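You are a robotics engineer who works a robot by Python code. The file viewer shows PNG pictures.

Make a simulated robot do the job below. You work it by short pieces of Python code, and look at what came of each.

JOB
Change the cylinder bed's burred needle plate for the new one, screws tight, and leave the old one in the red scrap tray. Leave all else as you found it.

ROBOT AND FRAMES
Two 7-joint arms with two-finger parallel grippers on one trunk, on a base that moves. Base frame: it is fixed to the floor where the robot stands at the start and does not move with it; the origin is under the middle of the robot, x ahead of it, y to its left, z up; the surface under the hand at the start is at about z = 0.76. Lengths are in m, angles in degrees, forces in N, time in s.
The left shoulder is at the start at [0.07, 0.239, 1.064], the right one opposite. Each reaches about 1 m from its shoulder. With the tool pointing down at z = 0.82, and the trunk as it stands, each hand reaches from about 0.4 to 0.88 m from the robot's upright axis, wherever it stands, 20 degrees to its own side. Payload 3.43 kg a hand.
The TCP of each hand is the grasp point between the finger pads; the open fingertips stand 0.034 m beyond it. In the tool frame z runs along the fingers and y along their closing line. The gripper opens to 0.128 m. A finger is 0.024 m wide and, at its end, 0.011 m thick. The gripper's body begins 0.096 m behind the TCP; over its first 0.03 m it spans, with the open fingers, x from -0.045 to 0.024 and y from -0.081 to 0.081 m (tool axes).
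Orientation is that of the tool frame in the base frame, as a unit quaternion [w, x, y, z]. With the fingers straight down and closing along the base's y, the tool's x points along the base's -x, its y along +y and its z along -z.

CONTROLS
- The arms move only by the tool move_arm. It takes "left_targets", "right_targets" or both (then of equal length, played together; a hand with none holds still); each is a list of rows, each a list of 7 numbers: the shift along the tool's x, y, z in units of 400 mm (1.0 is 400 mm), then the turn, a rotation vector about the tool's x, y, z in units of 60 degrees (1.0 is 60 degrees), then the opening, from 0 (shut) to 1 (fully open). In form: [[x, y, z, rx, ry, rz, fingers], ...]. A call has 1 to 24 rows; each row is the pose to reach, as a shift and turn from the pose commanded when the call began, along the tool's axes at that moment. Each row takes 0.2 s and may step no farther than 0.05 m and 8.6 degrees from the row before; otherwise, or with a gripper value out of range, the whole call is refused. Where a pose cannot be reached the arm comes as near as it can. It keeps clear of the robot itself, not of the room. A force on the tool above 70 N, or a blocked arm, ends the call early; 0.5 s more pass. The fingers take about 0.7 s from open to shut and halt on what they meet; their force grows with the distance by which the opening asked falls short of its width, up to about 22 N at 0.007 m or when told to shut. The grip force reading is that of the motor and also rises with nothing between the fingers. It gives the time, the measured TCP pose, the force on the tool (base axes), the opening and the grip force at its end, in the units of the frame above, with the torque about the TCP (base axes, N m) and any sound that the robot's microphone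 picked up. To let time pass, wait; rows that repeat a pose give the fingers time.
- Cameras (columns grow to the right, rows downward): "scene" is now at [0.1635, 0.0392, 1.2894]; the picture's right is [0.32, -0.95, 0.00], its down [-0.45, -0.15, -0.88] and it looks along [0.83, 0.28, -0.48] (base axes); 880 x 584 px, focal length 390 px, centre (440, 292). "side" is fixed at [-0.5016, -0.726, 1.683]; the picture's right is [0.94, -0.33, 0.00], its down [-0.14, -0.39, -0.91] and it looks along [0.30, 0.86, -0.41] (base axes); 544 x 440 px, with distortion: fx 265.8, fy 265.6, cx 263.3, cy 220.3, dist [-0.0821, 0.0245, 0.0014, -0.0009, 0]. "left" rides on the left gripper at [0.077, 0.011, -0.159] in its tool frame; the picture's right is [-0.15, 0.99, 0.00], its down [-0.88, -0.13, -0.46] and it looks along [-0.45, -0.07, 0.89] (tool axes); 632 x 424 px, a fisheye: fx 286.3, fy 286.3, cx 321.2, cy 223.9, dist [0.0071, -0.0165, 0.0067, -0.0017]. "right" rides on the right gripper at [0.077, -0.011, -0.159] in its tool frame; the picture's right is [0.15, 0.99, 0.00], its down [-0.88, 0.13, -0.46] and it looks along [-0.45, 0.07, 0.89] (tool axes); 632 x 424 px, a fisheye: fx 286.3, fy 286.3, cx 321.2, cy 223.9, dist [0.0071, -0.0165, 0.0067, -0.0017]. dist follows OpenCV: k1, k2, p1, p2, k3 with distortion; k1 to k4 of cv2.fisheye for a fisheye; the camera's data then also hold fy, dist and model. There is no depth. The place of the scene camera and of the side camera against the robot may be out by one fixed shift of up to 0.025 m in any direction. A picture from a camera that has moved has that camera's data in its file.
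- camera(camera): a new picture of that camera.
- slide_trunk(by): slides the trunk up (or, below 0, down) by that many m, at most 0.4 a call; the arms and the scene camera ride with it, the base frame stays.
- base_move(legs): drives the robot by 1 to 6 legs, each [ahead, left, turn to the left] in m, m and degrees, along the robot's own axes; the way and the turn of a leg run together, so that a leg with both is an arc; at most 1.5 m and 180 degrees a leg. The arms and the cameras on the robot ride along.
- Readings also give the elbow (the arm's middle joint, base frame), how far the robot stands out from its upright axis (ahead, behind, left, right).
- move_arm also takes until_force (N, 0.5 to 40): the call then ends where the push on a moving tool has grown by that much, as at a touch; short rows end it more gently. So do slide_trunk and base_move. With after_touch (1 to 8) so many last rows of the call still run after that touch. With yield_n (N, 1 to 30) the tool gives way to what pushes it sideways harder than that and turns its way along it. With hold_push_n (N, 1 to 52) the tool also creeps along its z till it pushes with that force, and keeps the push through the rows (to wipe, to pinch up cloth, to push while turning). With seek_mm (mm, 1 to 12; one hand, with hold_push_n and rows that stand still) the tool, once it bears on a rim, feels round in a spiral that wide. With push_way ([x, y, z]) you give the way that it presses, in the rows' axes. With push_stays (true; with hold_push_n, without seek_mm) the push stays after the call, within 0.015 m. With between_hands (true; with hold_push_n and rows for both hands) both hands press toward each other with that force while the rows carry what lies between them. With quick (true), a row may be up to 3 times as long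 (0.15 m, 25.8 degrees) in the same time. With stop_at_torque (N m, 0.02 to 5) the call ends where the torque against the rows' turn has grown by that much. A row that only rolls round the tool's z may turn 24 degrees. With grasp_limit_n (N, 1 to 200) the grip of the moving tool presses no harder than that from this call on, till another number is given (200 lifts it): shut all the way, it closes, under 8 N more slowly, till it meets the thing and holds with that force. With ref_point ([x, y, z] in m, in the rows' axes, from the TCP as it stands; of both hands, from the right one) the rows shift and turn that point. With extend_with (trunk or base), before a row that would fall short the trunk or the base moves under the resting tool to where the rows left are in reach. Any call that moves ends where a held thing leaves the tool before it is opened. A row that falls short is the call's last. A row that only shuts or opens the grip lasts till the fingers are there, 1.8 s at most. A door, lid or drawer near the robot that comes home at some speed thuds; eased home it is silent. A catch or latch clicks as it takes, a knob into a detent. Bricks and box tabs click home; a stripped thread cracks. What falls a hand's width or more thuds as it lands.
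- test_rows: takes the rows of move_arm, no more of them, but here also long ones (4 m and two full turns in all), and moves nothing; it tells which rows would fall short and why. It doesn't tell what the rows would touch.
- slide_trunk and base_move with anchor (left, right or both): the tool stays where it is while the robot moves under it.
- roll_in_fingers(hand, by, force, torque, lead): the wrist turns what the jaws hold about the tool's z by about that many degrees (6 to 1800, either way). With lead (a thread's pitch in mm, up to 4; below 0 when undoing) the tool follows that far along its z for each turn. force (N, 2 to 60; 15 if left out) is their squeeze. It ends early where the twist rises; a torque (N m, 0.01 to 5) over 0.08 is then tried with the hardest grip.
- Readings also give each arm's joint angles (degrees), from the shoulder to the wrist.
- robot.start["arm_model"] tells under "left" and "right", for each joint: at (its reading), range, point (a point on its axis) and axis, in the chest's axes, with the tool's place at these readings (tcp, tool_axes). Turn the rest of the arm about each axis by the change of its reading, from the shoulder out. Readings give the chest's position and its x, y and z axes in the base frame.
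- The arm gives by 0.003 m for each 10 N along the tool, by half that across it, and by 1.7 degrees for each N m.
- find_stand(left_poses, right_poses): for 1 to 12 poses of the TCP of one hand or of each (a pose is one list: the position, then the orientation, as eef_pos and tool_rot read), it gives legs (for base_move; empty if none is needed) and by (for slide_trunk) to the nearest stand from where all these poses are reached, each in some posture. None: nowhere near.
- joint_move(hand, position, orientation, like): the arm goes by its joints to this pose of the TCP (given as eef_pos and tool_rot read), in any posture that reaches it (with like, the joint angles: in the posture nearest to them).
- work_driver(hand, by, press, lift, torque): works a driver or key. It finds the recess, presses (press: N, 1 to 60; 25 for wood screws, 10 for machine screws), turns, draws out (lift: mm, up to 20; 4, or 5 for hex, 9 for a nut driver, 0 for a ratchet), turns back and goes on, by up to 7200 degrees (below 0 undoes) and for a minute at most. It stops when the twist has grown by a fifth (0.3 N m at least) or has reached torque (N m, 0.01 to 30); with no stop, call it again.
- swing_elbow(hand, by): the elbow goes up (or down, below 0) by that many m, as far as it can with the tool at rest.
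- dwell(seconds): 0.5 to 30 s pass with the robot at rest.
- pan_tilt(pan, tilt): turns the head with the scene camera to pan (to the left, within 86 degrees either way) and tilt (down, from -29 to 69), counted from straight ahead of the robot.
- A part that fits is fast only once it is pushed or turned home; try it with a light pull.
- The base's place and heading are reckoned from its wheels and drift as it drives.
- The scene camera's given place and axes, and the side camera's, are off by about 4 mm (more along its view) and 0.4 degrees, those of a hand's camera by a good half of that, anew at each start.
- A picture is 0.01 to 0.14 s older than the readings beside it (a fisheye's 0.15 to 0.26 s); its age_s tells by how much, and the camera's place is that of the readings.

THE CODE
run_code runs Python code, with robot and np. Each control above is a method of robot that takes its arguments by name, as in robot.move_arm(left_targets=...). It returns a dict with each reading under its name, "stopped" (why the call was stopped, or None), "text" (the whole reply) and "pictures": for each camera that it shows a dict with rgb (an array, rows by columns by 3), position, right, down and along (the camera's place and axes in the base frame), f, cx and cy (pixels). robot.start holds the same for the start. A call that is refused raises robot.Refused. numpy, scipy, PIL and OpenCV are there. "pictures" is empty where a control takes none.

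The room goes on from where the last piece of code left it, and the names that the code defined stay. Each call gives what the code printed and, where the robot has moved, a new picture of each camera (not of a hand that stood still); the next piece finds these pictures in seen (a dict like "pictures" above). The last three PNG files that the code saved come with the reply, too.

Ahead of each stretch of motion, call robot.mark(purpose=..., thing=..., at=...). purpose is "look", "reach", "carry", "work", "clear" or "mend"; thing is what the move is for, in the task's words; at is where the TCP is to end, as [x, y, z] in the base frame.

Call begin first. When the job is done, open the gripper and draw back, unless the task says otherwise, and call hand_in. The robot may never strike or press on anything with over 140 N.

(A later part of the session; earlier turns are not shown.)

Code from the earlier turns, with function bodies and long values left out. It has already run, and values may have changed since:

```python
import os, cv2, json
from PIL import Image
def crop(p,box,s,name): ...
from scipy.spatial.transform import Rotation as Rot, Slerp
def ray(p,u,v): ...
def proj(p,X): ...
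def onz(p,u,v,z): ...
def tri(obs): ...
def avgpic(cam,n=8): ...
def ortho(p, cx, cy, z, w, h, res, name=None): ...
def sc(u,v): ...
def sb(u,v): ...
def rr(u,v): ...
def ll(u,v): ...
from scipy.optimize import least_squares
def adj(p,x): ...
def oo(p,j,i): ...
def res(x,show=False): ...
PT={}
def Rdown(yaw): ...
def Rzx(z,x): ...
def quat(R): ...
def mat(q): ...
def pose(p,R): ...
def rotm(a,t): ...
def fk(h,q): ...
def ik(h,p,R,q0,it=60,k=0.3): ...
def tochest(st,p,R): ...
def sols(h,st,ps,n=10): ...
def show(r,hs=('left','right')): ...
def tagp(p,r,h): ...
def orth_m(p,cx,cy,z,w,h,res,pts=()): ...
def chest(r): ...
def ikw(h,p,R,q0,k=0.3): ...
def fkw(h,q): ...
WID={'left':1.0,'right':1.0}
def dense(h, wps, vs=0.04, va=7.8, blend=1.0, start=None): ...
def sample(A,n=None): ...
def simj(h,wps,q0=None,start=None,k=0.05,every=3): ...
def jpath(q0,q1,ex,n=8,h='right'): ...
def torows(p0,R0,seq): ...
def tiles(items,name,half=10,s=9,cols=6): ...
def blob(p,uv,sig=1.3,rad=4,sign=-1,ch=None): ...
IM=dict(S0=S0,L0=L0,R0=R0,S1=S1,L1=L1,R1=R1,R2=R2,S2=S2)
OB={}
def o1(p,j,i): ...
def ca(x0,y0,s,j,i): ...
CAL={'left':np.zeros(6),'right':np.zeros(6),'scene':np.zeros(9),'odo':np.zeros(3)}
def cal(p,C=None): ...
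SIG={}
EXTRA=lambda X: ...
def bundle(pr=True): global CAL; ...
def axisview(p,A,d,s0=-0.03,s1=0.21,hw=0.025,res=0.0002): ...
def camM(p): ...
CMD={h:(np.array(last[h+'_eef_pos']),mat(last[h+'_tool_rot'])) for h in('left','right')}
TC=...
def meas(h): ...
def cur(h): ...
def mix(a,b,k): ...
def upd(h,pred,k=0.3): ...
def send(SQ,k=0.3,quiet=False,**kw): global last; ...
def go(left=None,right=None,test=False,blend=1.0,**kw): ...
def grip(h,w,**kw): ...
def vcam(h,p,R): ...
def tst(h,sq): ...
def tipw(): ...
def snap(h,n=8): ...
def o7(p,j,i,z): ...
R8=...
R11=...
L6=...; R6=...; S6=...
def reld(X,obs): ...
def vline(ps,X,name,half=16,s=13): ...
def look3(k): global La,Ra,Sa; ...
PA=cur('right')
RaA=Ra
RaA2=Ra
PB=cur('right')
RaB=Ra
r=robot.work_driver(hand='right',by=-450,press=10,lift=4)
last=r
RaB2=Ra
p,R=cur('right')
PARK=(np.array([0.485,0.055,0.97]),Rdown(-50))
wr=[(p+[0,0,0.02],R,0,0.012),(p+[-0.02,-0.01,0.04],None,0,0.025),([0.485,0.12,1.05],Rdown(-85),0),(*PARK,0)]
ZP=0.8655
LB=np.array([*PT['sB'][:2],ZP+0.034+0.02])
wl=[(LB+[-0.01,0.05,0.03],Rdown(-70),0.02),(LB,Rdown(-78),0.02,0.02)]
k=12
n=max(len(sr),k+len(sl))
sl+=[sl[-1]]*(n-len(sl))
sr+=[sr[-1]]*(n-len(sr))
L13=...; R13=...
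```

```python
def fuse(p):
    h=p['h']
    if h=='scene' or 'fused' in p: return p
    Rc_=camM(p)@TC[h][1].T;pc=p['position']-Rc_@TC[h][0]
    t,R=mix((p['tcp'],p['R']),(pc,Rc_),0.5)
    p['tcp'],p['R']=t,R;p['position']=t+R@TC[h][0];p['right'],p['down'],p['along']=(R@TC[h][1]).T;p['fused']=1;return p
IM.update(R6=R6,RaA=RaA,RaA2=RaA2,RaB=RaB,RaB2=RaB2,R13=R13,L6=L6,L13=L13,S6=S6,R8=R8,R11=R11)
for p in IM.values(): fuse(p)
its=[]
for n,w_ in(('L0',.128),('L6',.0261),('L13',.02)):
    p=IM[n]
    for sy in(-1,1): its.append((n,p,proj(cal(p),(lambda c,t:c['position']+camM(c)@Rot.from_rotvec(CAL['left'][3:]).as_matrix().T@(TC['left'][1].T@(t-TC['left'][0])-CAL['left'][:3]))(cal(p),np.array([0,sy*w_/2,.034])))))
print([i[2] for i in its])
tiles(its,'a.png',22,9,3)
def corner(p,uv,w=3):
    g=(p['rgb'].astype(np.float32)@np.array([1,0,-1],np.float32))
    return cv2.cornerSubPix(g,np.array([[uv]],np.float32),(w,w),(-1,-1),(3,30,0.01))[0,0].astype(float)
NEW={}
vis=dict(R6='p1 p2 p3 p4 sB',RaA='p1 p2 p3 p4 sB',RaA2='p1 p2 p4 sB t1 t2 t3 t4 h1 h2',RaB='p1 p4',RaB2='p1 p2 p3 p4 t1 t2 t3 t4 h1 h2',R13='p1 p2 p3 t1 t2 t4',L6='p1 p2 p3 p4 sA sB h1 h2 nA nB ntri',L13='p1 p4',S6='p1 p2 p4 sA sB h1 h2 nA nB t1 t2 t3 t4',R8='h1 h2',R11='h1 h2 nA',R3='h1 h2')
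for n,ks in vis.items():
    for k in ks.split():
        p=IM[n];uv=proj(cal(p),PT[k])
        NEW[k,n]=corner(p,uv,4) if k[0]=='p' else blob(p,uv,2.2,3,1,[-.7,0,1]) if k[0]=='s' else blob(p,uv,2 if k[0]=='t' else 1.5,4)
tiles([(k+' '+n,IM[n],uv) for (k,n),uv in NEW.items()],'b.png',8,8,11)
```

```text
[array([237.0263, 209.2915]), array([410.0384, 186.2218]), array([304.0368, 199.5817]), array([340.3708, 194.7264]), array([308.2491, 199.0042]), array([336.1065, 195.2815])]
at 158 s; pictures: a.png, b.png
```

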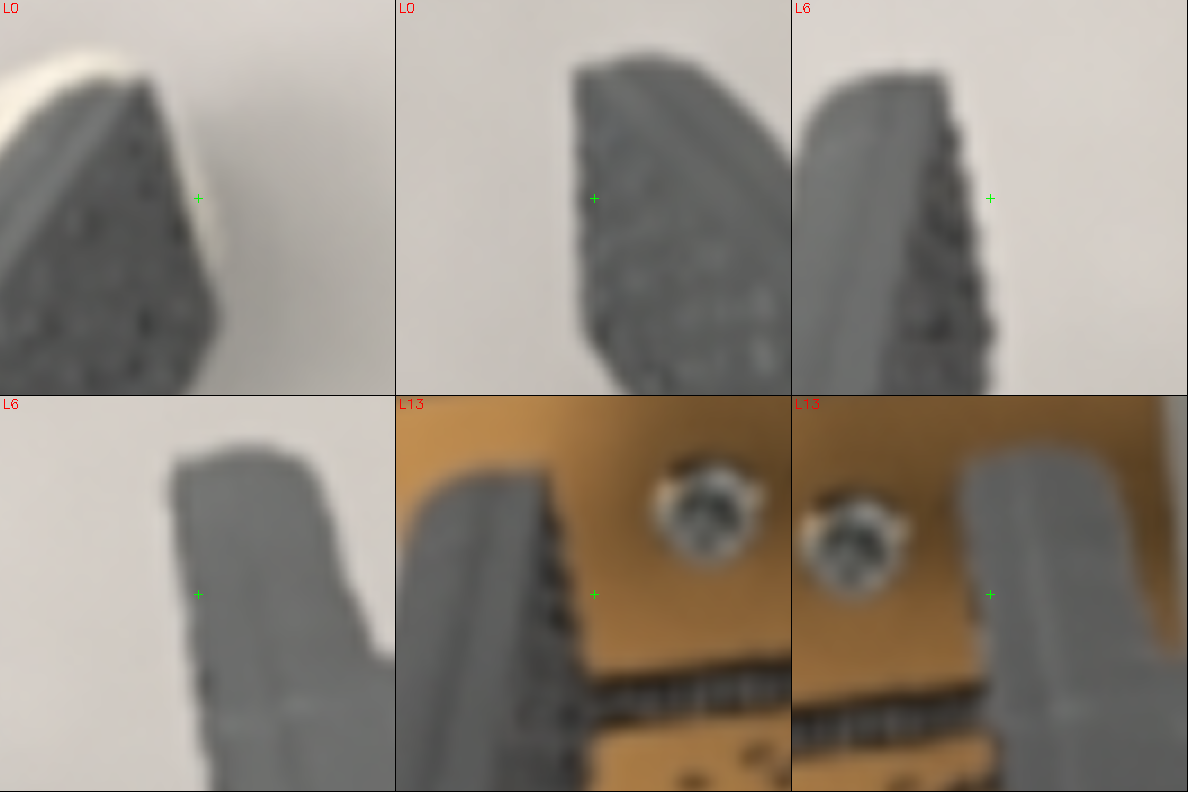

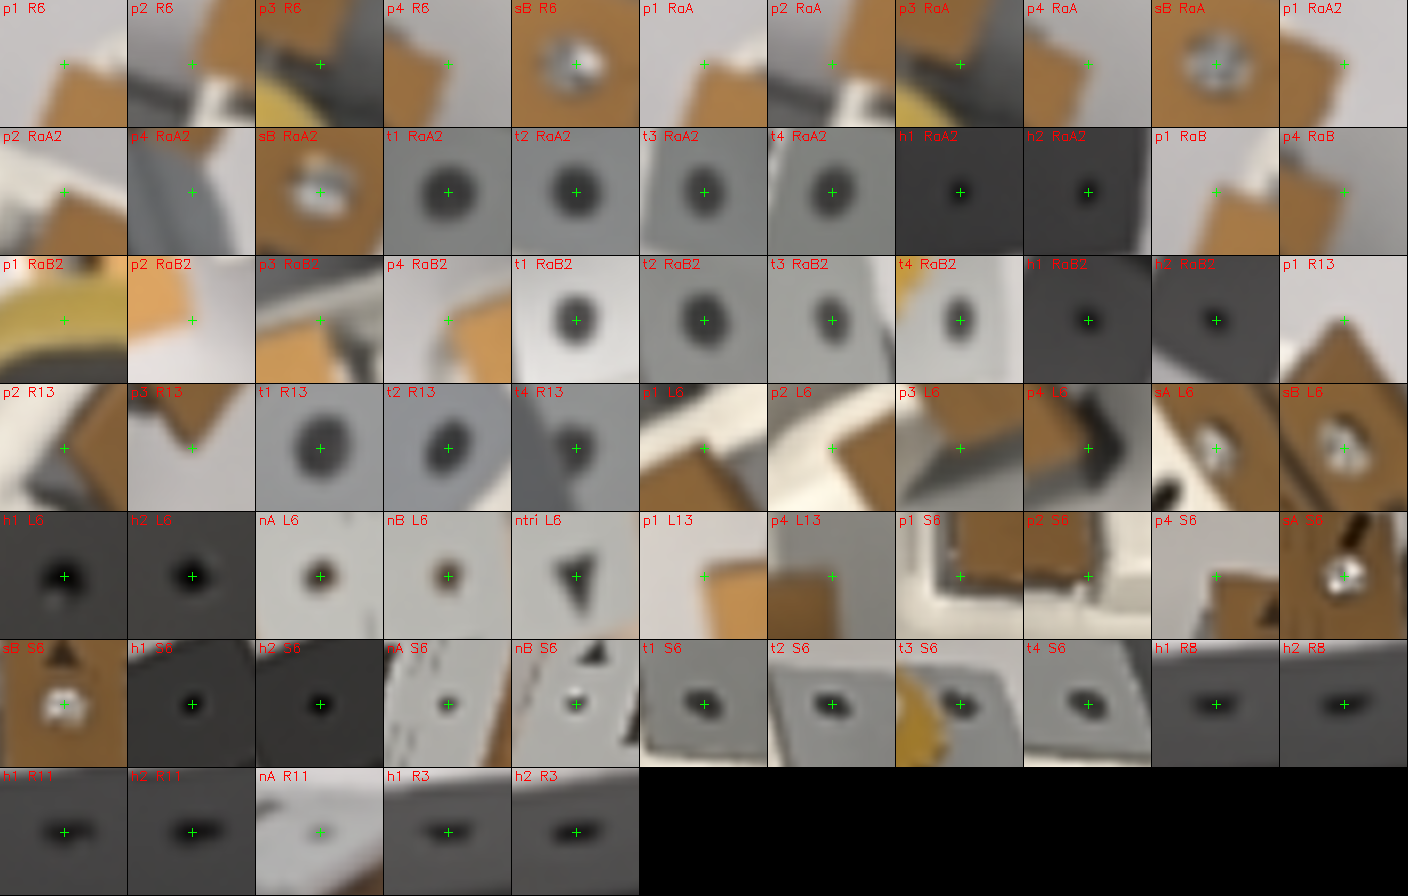

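```python
for k in[('p4','RaA2'),('p1','RaB2'),('t4','R13'),('t3','S6')]: NEW.pop(k)
OB.update(NEW)
OB['sB2','L13']=ca(250,110,7,499,562)
def tl(i,j,k): return its[i][2]+(np.array([j,k])-[198+396*(i%3),198+396*(i//3)])/9
FOB=[('right',1,-1,.07,ca(180,100,4,403,305)),('right',1,1,.07,ca(180,100,4,797,364)),('right',-1,1,.07,ca(180,100,4,771,470)),
('left',1,-1,.128,tl(0,149,74)),('left',-1,-1,.128,tl(0,219,318)),('left',1,1,.128,tl(1,573,69)),('left',-1,1,.128,tl(1,583,332)),
('left',1,-1,.0261,tl(2,944,71)),('left',-1,-1,.0261,tl(2,993,332)),('left',1,1,.0261,tl(3,170,462)),('left',1,-1,.02,tl(4,549,467)),('left',1,1,.02,tl(5,960,461))]
def toolcam(h,C=None,rgb=None):
    q=dict(IM['L1' if h=='left' else 'R1']);q['position']=TC[h][0];q['right'],q['down'],q['along']=TC[h][1].T
    if rgb is not None:q['rgb']=rgb
    return cal(q,C)
def jig(c,dx):
    q=dict(c);Rm=Rot.from_rotvec(dx[3:]).as_matrix();o=c.get('tcp',c['position'])
    q['position']=o+Rm@(c['position']-o)+dx[:3]
    for k in('right','down','along'):q[k]=Rm@c[k]
    return q
from scipy.sparse import lil_matrix
DX={}
def bundle(pr=True):
    global CAL,FP
    ks=sorted({k for k,n in OB if sum(1 for a,b in OB if a==k)>1})
    X0=np.array([tri([(cal(IM[n]),*uv) for (a,n),uv in OB.items() if a==k])[0] for k in ks])
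    byim={n:[(ks.index(k),uv,SIG.get((k,n),0.25 if k in('h1','h2','nA','nB','t1','t2','t3','t4') else 0.55)) for (k,m),uv in OB.items() if m==n and k in ks] for n in IM}
    ns=[n for n in IM if byim[n]];N=len(ns)
    def un(x): return {'left':x[:6],'right':x[6:12],'scene':x[12:21],'odo':x[21:24]},x[24:27],x[27:27+6*N].reshape(N,6),x[27+6*N:].reshape(-1,3)
    def f(x,det=False):
        C,fp,D,X=un(x);out=[]
        for n,dx in zip(ns,D):
            l=byim[n];c=jig(cal(IM[n],C),dx)
            e=np.atleast_2d(proj(c,X[[a[0] for a in l]]))-np.array([a[1] for a in l]);out+=list((e/np.array([a[2] for a in l])[:,None]).ravel())
            out+=list(dx[:3]/0.0005)+list(dx[3:]/np.radians(.13))
            if det: print(n,'rms',np.sqrt((e**2).mean()).round(2),(dx[:3]*1000).round(1),np.degrees(dx[3:]).round(2),[(ks[a[0]],b.round(1)) for a,b in zip(l,e) if np.abs(b).max()>1])
        tc={h:toolcam(h,C) for h in('left','right')}
        for h,sx,sy,w_,uv in FOB:
            e=proj(tc[h],np.array([sx*(.012+fp[0]),sy*(w_/2+fp[1]),.034+fp[2]]))-uv;out+=[e[0]/.35,e[1]/(.4 if sx>0 else .8)]
            if det: print('finger',h,e.round(1),end=' ')
        out+=list(fp/[.001,.0005,.0005])
        for h in('left','right'): out+=list(C[h][:3]/0.002)+list(C[h][3:]/np.radians(.25))
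        out+=list(C['scene'][:3]/.003)+list(C['scene'][3:6]/np.radians(.35))+list(C['scene'][6:]/.015)+list(C['odo']/[.01,.01,.02])
        return np.array(out+EXTRA(dict(zip(ks,X))))
    s=least_squares(f,np.r_[CAL['left'],CAL['right'],CAL['scene'],CAL['odo'],np.zeros(3+6*N),X0.ravel()],x_scale=0.001,loss='soft_l1',f_scale=2,max_nfev=12)
    CAL,FP,D,X=un(s.x);PT.update(zip(ks,X));DX.update(zip(ns,D));sd=np.sqrt(np.diag(np.linalg.inv(s.jac.T@s.jac)))[27+6*N:].reshape(-1,3)
    if pr:
        f(s.x,True);print('\n',CAL,FP)
        for k,a,b in zip(ks,X,sd):print(k,a,(b*1000).round(1))
EXTRA=lambda X:[(X[a][2]-X[b][2])/0.0002 for a,b in(('p1','p2'),('p2','p3'),('p3','p4'),('sA','sB'),('h1','h2'),('nA','nB'),('nA','ntri'),('t1','t2'),('t2','t3'),('t3','t4'))]
import time;t0=time.time();bundle();print(time.time()-t0)
c=jig(cal(L13),DX['L13']);X=onz(c,*OB['sB2','L13'],PT['sB'][2]+0.001);print('sB by L13',X,'tcp',L13['tcp']+DX['L13'][:3],cur('left')[0])
print('in tool',onz(toolcam('left'),*OB['sB2','L13'],L13['tcp'][2]-X[2]))
```

```text
S0 rms 0.23 [ 0.  -0.2  0.1] [-0.05 -0.03 -0.04] []
L0 rms 0.17 [-0.  -0.1 -0.2] [-0.07 -0.    0.01] []
R0 rms 0.38 [-0.   0.3 -0.1] [ 0.03  0.   -0.15] [('t2', array([-0.1, -1.2])), ('t3', array([-1.5,  0.1]))]
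S1 rms 0.11 [ 0.   0.1 -0.1] [ 0.04  0.04 -0.  ] []
L1 rms 0.18 [ 0.1  0.  -0. ] [ 0.07 -0.02 -0.  ] []
R1 rms 0.17 [0.1 0.1 0.1] [ 0.07 -0.03 -0.08] []
R2 rms 0.27 [-0.3  0.2  0.5] [-0.   -0.07  0.15] []
R3 rms 0.05 [-0.   0.2  0.4] [ 0.07 -0.01  0.01] []
R6 rms 0.35 [ 0.  -0.4  0. ] [-0.08 -0.    0.04] []
RaA rms 0.28 [0.  0.3 0.1] [ 0.06 -0.   -0.  ] []
RaA2 rms 0.19 [-0.4  0.5 -0.4] [0.   0.06 0.02] []
RaB rms 0.15 [-0.2 -0.1  0. ] [-0.02  0.04  0.  ] []
RaB2 rms 0.14 [ 0.3 -0.8  0.3] [-0.11  0.08  0.25] []
R13 rms 0.34 [-0.1 -0.1  0. ] [ 0.04 -0.01 -0.07] []
L6 rms 0.35 [ 0.  -0.2 -0.2] [-0.01 -0.01 -0.06] []
L13 rms 0.3 [ 0.5  0.2 -0.1] [ 0.01 -0.03  0.01] []
S6 rms 0.15 [-0.1  0.1  0. ] [0.03 0.04 0.01] []
R8 rms 0.1 [0.  0.1 0. ] [0.01 0.   0.01] []
R11 rms 0.1 [ 0.  -0.4 -0.3] [-0.03  0.02 -0.05] []
finger right [0.3 0.5] finger right [-0.4 -0.5] finger right [-0.5  0.8] finger left [-0.1  0.4] finger left [-0.   0.5] finger left [ 0.2 -0.2] finger left [-0.1 -0.2] finger left [-0.1 -0.1] finger left [-0.1 -0.2] finger left [0.1 0. ] finger left [-0.2 -0.1] finger left [0.2 0.2] 
 {'left': array([ 0.0008, -0.0003,  0.0026, -0.0023, -0.0001, -0.0023]), 'right': array([-0.0048, -0.    , -0.0009, -0.0004, -0.0015,  0.0028]), 'scene': array([-0.0005,  0.0004, -0.0002, -0.0065, -0.0018,  0.0007, -0.0083,  0.0083, -0.0088]), 'odo': array([-0.0024,  0.0052, -0.0036])} [-0.0006  0.0006  0.0001]
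b1 [0.5211 0.2145 0.779 ] [0.7 0.6 0.9]
b2 [0.56   0.0189 0.7797] [0.8 0.7 1.1]
card [0.7034 0.5867 0.7632] [1.2 0.9 1.1]
h1 [0.4451 0.5972 0.7743] [0.5 0.3 0.4]
h2 [0.4169 0.6253 0.7743] [0.5 0.4 0.4]
hanghole [0.3718 0.4651 0.7903] [0.6 0.4 0.7]
nA [0.5321 0.7434 0.7824] [0.6 0.5 0.6]
nB [0.521  0.7964 0.7823] [0.6 0.6 0.6]
ntri [0.5366 0.7993 0.7824] [0.7 0.7 0.6]
p1 [0.5308 0.3487 0.8664] [0.3 0.3 0.5]
p2 [0.5464 0.2715 0.8665] [0.4 0.4 0.5]
p3 [0.6004 0.2821 0.8666] [0.4 0.4 0.5]
p4 [0.5846 0.36   0.8666] [0.4 0.3 0.5]
sA [0.571  0.2893 0.8702] [0.5 0.5 0.5]
sB [0.5605 0.3421 0.8702] [0.4 0.4 0.5]
t1 [0.5631 0.1601 0.9127] [0.4 0.3 0.5]
t2 [0.628  0.1736 0.9128] [0.4 0.3 0.5]
t3 [0.6466 0.08   0.9127] [0.5 0.5 0.6]
t4 [0.5822 0.0659 0.9126] [0.5 0.5 0.6]
tip [0.5581 0.4981 0.7637] [0.7 0.5 0.8]
tray [0.6562 0.6555 0.7593] [1.3 1.3 1.2]
4.870935440063477
sB by L13 [0.56   0.3422 0.8712] tcp [0.5598 0.3419 0.92  ] [0.56   0.3415 0.9193]
in tool [0.0003 0.0004 0.0489]
at 158 s; pictures: none, as the robot has not moved
```

```python
p,R=cur('left');xy=(p+R@[0.0003,0.0004,0.05])[:2];RL=Rdown(-78)
go(left=[([*xy,0.9035],RL,0.016,0.008)],blend=0.4)
def creep(h,dz,step=0.0005,f=2,**kw):
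    p,R=cur(h);n=int(round(abs(dz)/step))
    return send({h:[(p+[0,0,dz*(i+1)/n],R,WID[h]) for i in range(n)]},until_force=f,**kw)
creep('left',-0.005)
L14=snap('left');R14=snap('right')
def tipview(p,name=None,pts=(),s=12,box=(285,160,360,235)):
    c=toolcam('left');im=np.array(Image.fromarray(p['rgb']).crop(box).resize(((box[2]-box[0])*s,(box[3]-box[1])*s),Image.BICUBIC))
    for X in pts:
        uv=proj(c,np.array(X));cv2.circle(im,tuple(int(x) for x in((uv-box[:2]+.5)*s)),2,(0,255,0),-1)
    if name:Image.fromarray(im).save(name)
    return im
def ring(x,y,z,r,n=16): return [[x+r*np.cos(a),y+r*np.sin(a),z] for a in np.arange(n)*2*np.pi/n]+[[x,y,z]]
tipview(L14,'a.png',ring(0,0,0.0305,.004))
tiles([(n,p,proj(cal(p),PT['sB'])) for n,p in(('R',R14),)],'b.png',36,9,1)
```

```text
t 159.2 stopped: None
left [0.5604, 0.3393, 0.9046] [0.002, 0.628, 0.778, 0.001] F [-0.7, 0.0, 0.0] T [0.0, -0.01, -0.01] w 0.0169 g 0.1 q [84.3, -0.2, -98.8, 82.6, 85.0, -80.2, -6.4]
{"left joints allow a turn about the tool's z of": [160.0, -180.0]}
  meas-cmd left [ 0.2 -2.5  1.1] [-0.06 -0.25  0.18]
t 161.3 stopped: stopped in row 8 (left hand): the force on the tool changed by as much as was asked; the commanded pose now lies on the row's line, as far along as the tool got
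left [0.5598, 0.3406, 0.9029] [0.002, 0.628, 0.778, 0.002] F [0.6, 0.6, 0.5] T [0.03, 0.01, -0.07] w 0.0169 g 0.0 q [84.1, -0.2, -98.9, 82.7, 84.8, -80.2, -6.3]
{"left joints allow a turn about the tool's z of": [160.0, -180.0], 'stopped in row 8 (left hand)': "the force on the tool changed by as much as was asked; the commanded pose now lies on the row's line, as far along as the tool got"}
  meas-cmd left [-0.5 -0.5  4.1] [ 0.05 -0.25  0.13]
at 161 s; pictures: scene, left, side, a.png, b.png
```

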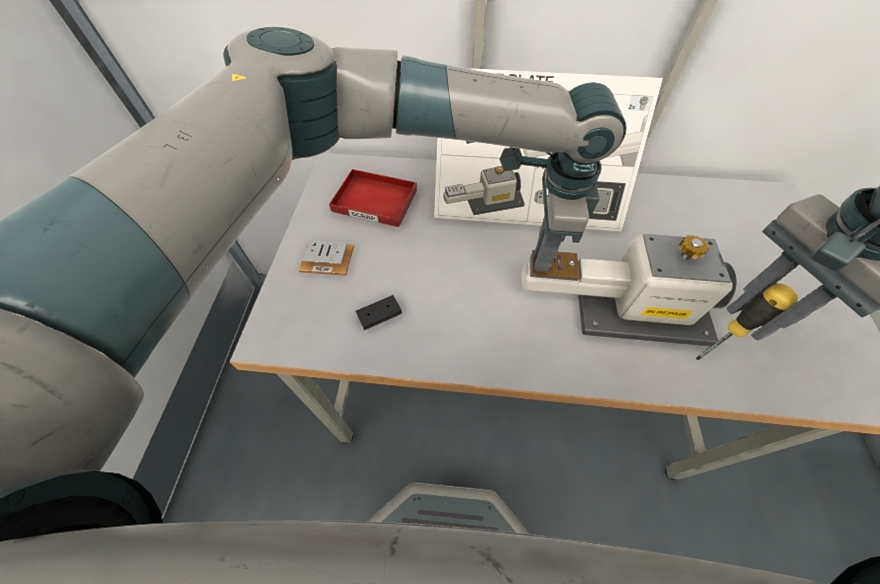

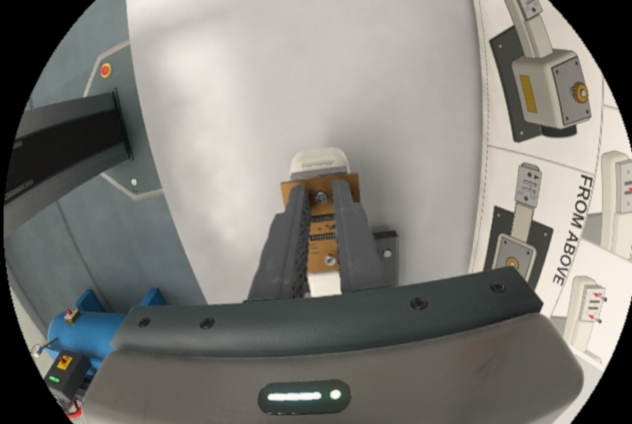

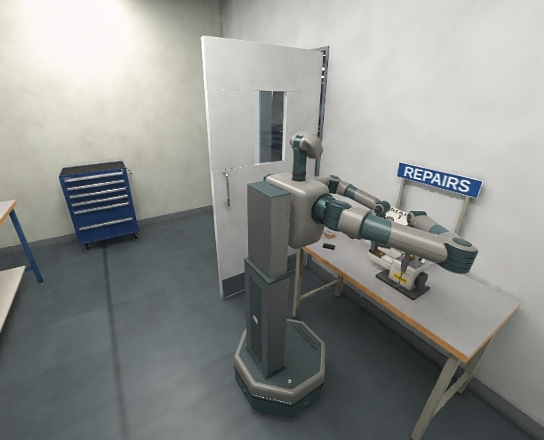

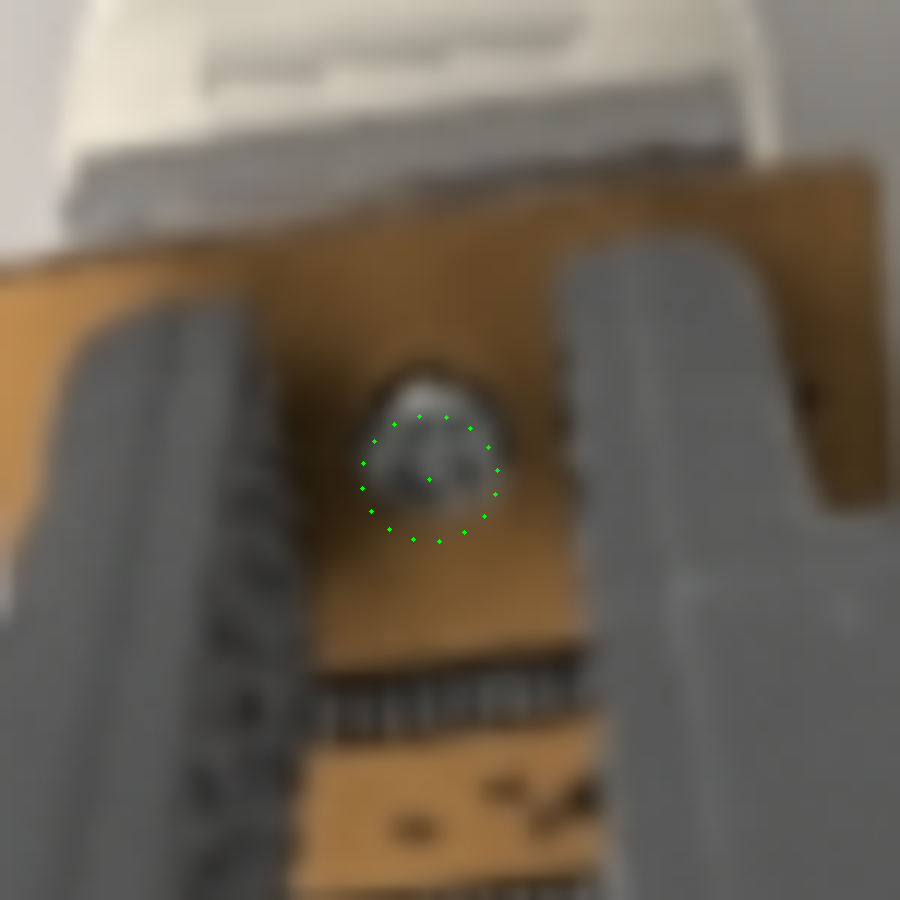

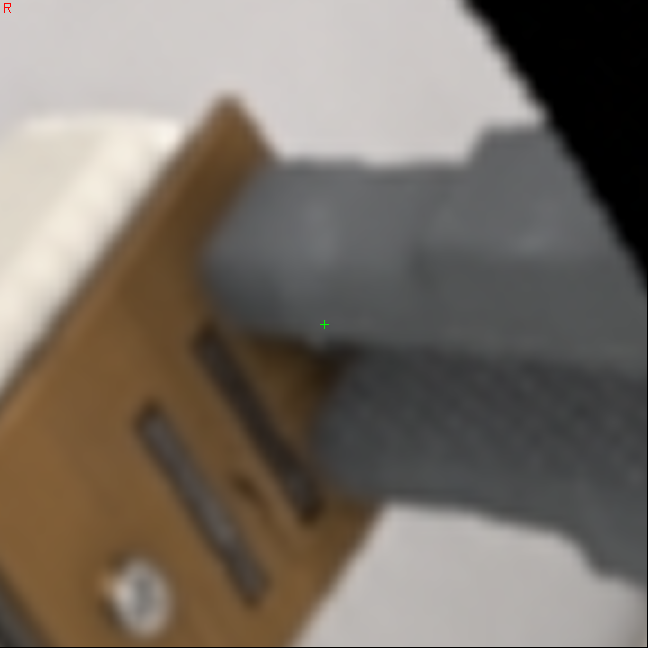

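```python
fuse(L14);print(L14['tcp'])
def nudge(h,dt=(0,0,0),dz=0,w=None,n=1,**kw):
    p,R=cur(h);D=R@np.array(dt,float)+[0,0,dz]
    return send({h:[(p+D*(i+1)/n,R,WID[h] if w is None else w/0.128) for i in range(n)]},**kw)
nudge('left',(0.0014,0.0002,0),0.0006)
L15=fuse(snap('left'));print(L15['tcp'])
tipview(L15,'a.png',ring(0,0,0.032,.004));
```

```text
[0.5601 0.3407 0.9033]
t 161.8 stopped: None
left [0.5594, 0.3421, 0.9026] [0.002, 0.628, 0.778, 0.002] F [0.1, 0.3, 1.1] T [-0.02, -0.04, 0.03] w 0.0169 g 0.0 q [84.1, 0.0, -98.9, 82.9, 84.7, -80.1, -6.2]
{"left joints allow a turn about the tool's z of": [160.0, -180.0]}
  meas-cmd left [-0.3  0.1 -0.9] [ 0. -0.  0.]
[0.5592 0.3411 0.9034]
at 162 s; pictures: scene, side, a.png
```

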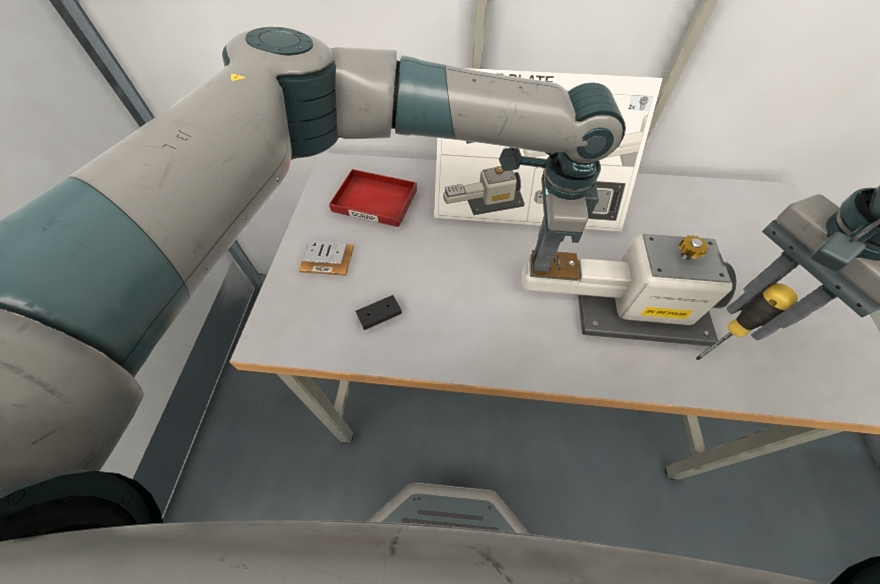

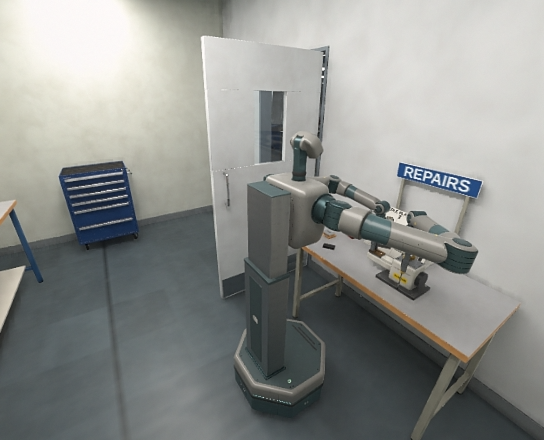

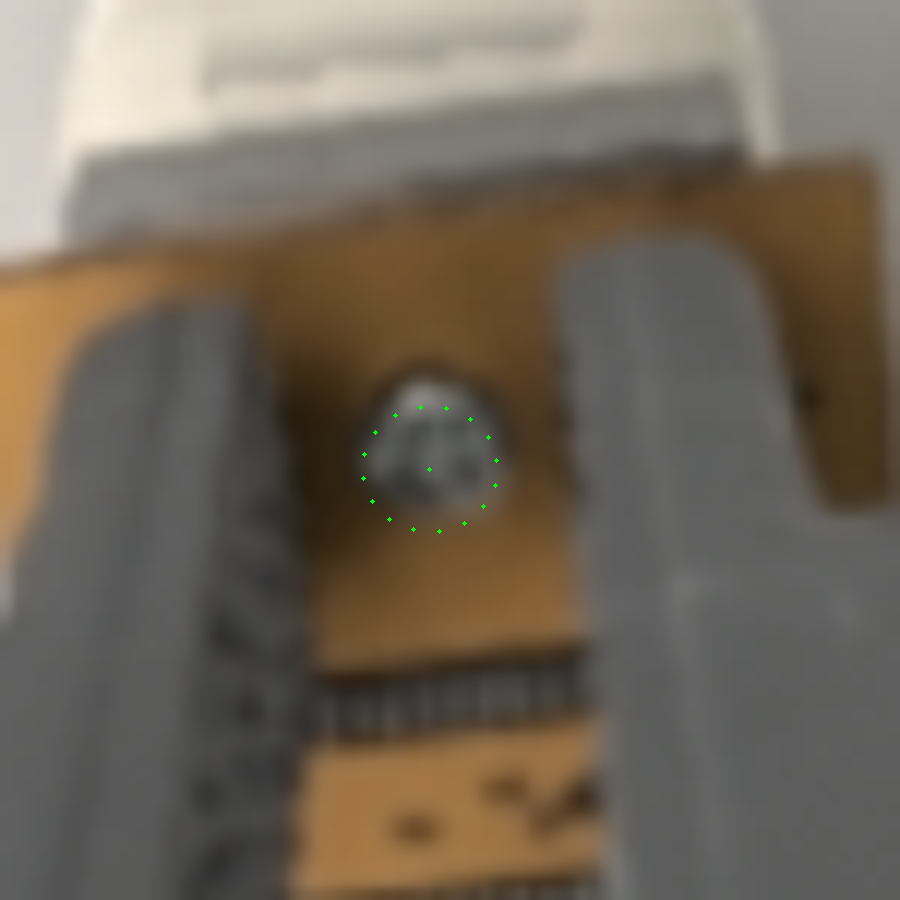

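```python
nudge('left',dz=0.0007,n=2)
L15=fuse(snap('left'));print(L15['tcp'])
tipview(L15,'a.png',ring(0,0,0.032,.004));
```

```text
t 162.4 stopped: None
left [0.5604, 0.3415, 0.9038] [0.002, 0.628, 0.778, 0.002] F [0.3, -0.3, 0.0] T [0.0, 0.02, 0.01] w 0.0169 g 0.1 q [84.2, 0.1, -98.9, 82.9, 84.8, -80.2, -6.4]
{"left joints allow a turn about the tool's z of": [160.0, -180.0]}
  meas-cmd left [ 0.8 -0.5 -0.1] [ 0. -0.  0.]
[0.5603 0.3416 0.9043]
at 162 s; pictures: scene, side, a.png
```

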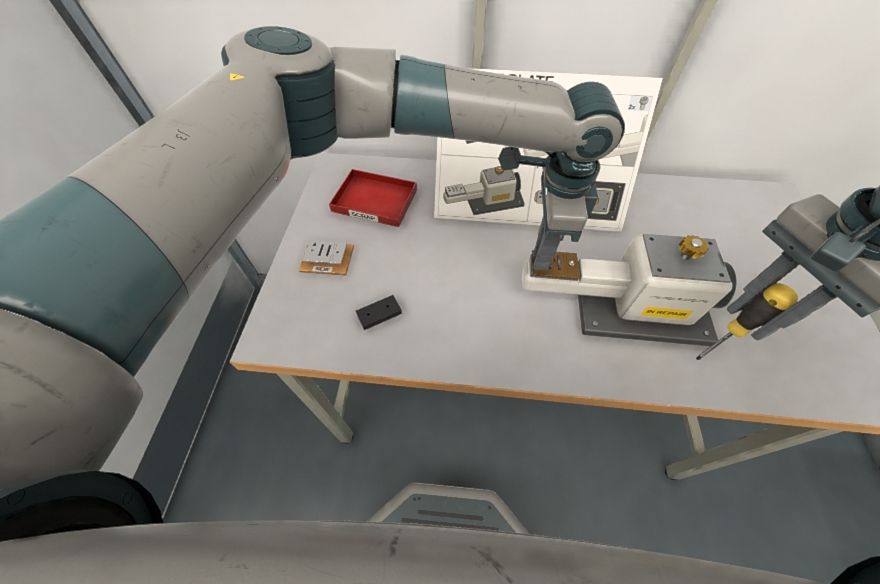

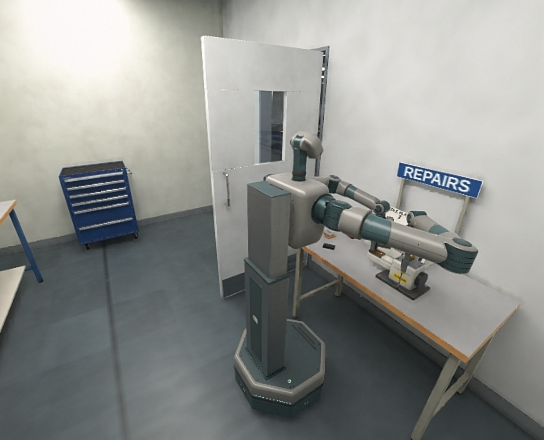

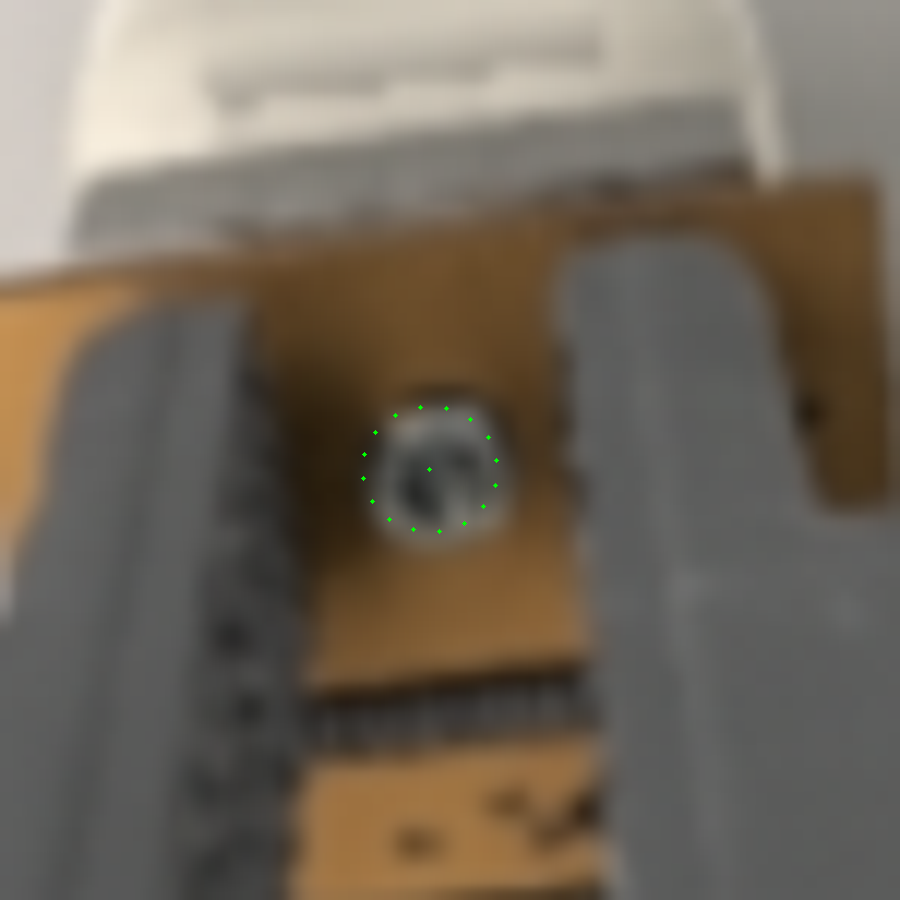

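```python
GB=cur('left')
robot.mark(purpose='work',thing='outer needle plate screw',at=list(GB[0]+[0,0,0.004]))
grip('left',0,grasp_limit_n=15)
L16=fuse(snap('left'));tipview(L16,'a.png',ring(0,0,0.032,.004));
```

```text
t 163.2 stopped: None
left [0.5602, 0.3413, 0.9039] [0.001, 0.63, 0.777, 0.001] F [-0.3, 0.5, 0.7] T [0.0, 0.0, -0.02] w 0.0082 g 16.7 q [84.1, 0.0, -98.8, 82.7, 84.9, -80.3, -6.6]
{'left_mean force': [-0.32, 0.23, 0.27], 'right_mean force': [0.07, -0.31, -0.98], "left joints allow a turn about the tool's z of": [160.0, -180.0]}
  meas-cmd left [ 0.4 -0.6  0. ] [-0.02  0.16 -0.25]
at 163 s; pictures: scene, left, side, a.png
```

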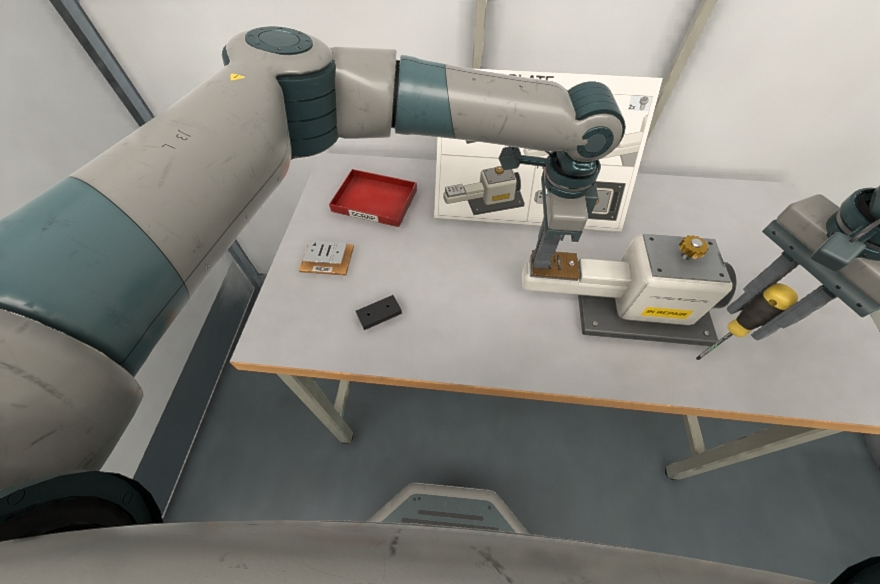

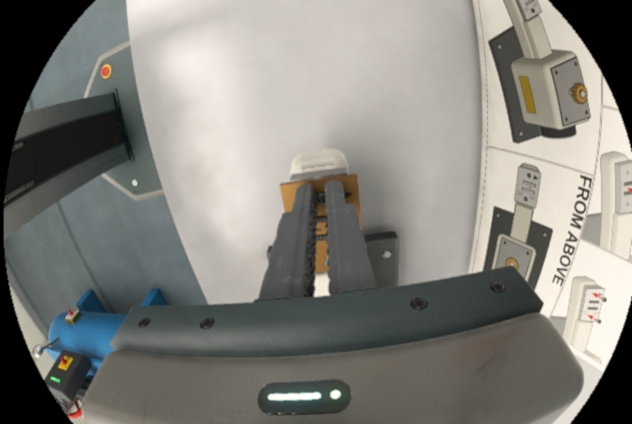

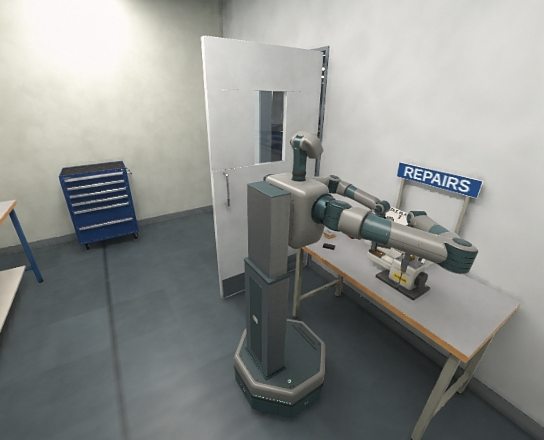

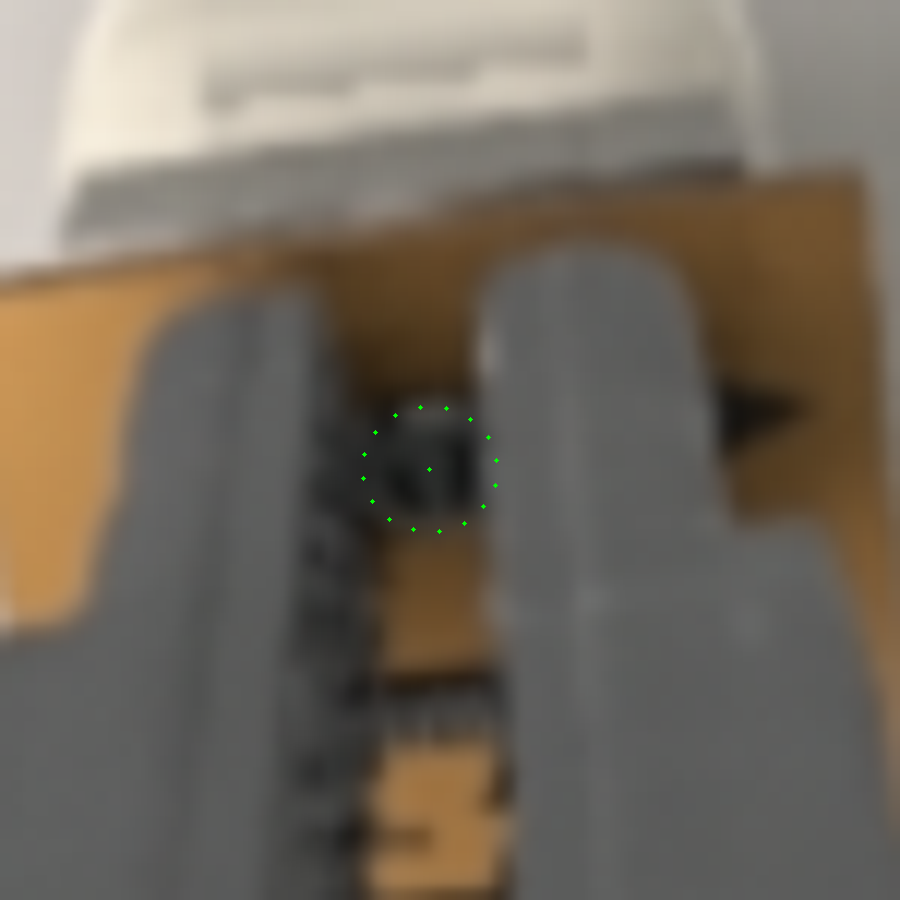

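```python
def roll(**kw):
    global last
    r=robot.roll_in_fingers(hand='left',**kw);last=r;show(r,['left']);print(r['text'].split('head pan')[1]);CMD['left']=meas('left')
    WID['left']=0.0 if r['left_grip_force']>3 else r['left_width']/0.128
    return r
roll(by=-1800,lead=-0.7,force=15)
L17=fuse(snap('left'));tipview(L17,'a.png',ring(0,0,0.032,.004));R17=snap('right');S17=snap('scene')
tiles([(n,p,proj(cal(p),PT['sB'])) for n,p in(('R',R17),('S',S17))],'b.png',30,10,2)
```

```text
t 216.5 stopped: it has come off its thread and is still held
left [0.5609, 0.3419, 0.9117] [-0.003, -0.66, 0.751, 0.007] F [0.2, -0.4, 0.0] T [-0.01, -0.01, 0.01] w 0.0081 g 14.4 q [58.5, -5.2, -61.0, 81.8, 51.6, -112.6, 141.3]
{'fingers rolled': -1420.0, 'strokes': 9}
, tilt: [5.1, 56.1]
fingers rolled: -1420.0
strokes: 9
stopped: it has come off its thread and is still held
at 216 s; pictures: scene, left, side, a.png, b.png
```

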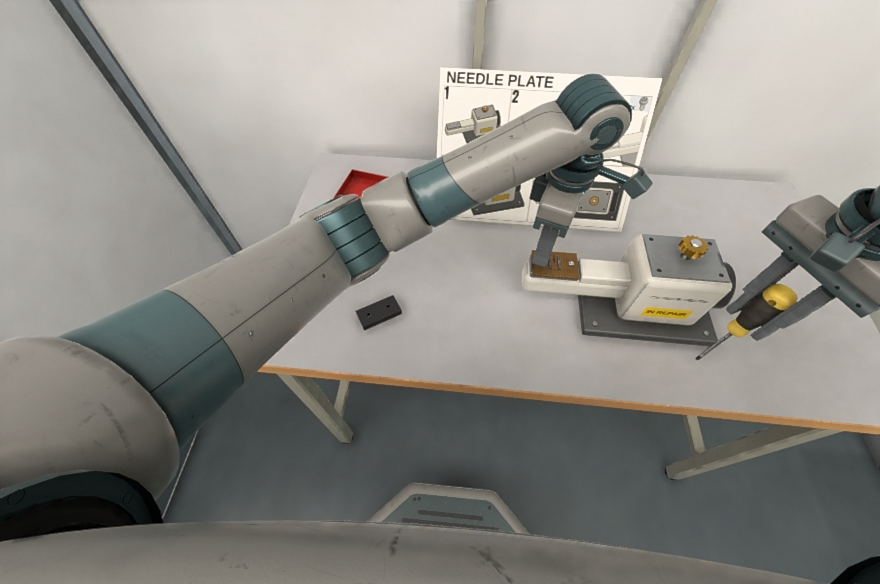

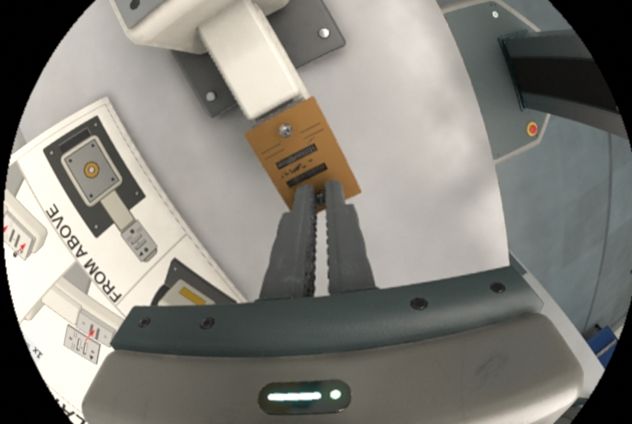

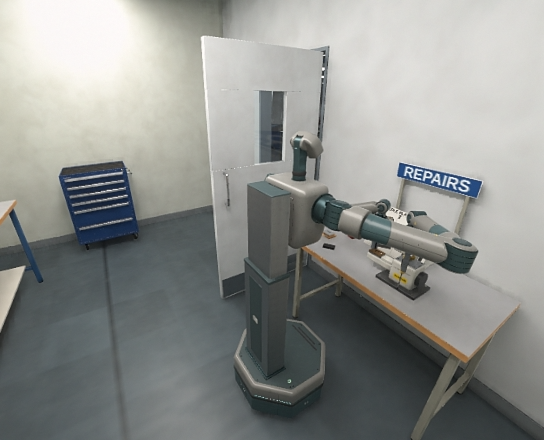

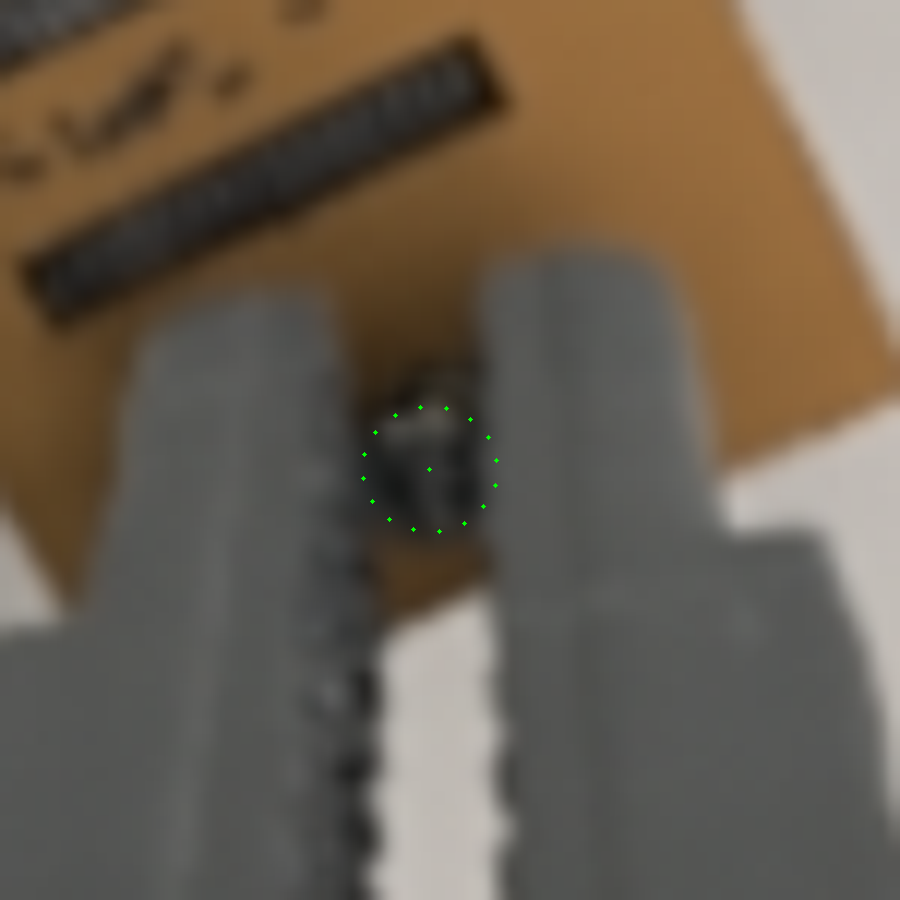

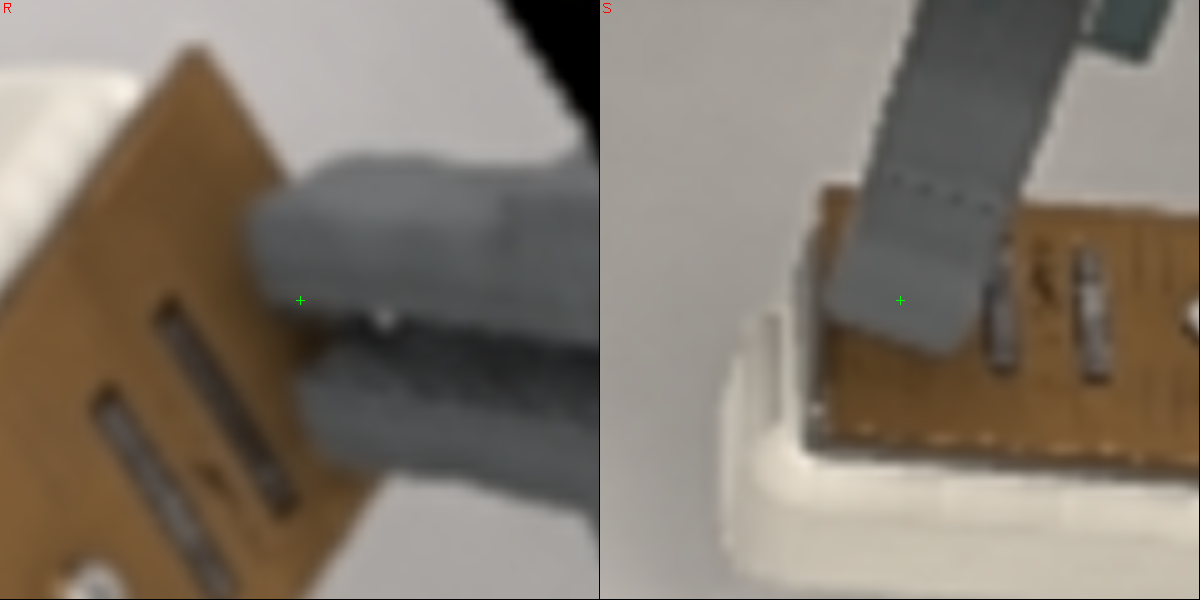

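```python
OFFB=cur('left')
p,R=cur('left');RH=Rdown(-160)
H2=np.array([*PT['h2'][:2],PT['h2'][2]+0.036+0.014])
robot.mark(purpose='carry',thing='outer needle plate screw',at=list(H2-[0,0,0.012]))
wl=[(p+[0,0,0.012],R,0,0.005),(p+[0,0,0.03],R,0,0.015),([0.47,0.52,0.92],Rdown(-190),0,0.025),(H2+[0,0,0.025],RH,0,0.025),(H2,RH,0,0.01)]
if go(left=wl,test=True):
    go(left=wl)
    L18=fuse(snap('left'));R18=snap('right');S18=snap('scene');print(last['left_elbow'])
    hz=L18['tcp'][2]-PT['h2'][2]
    tipview(L18,'a.png',ring(0,0,0.032,.004)+ring(0,0,hz,.0025,8))
    tiles([(n,p,proj(cal(p),PT['h2'])) for n,p in(('S',S18),)],'b.png',30,10,1)
```

```text
26 rows: left hand would fall short: row 10, 11, 12, 13, 14, 15, 16, 17, 18, 19, 20, 21, 22, 23, 24 (row 10: joint 3, 7 at its end (1 is at the shoulder); short by 0.018 m and 7.0 degrees; another posture of the arm reaches the last pose; with extend_with the robot looks for a place from which the rows are in reach)
at 216 s; pictures: scene, side
```

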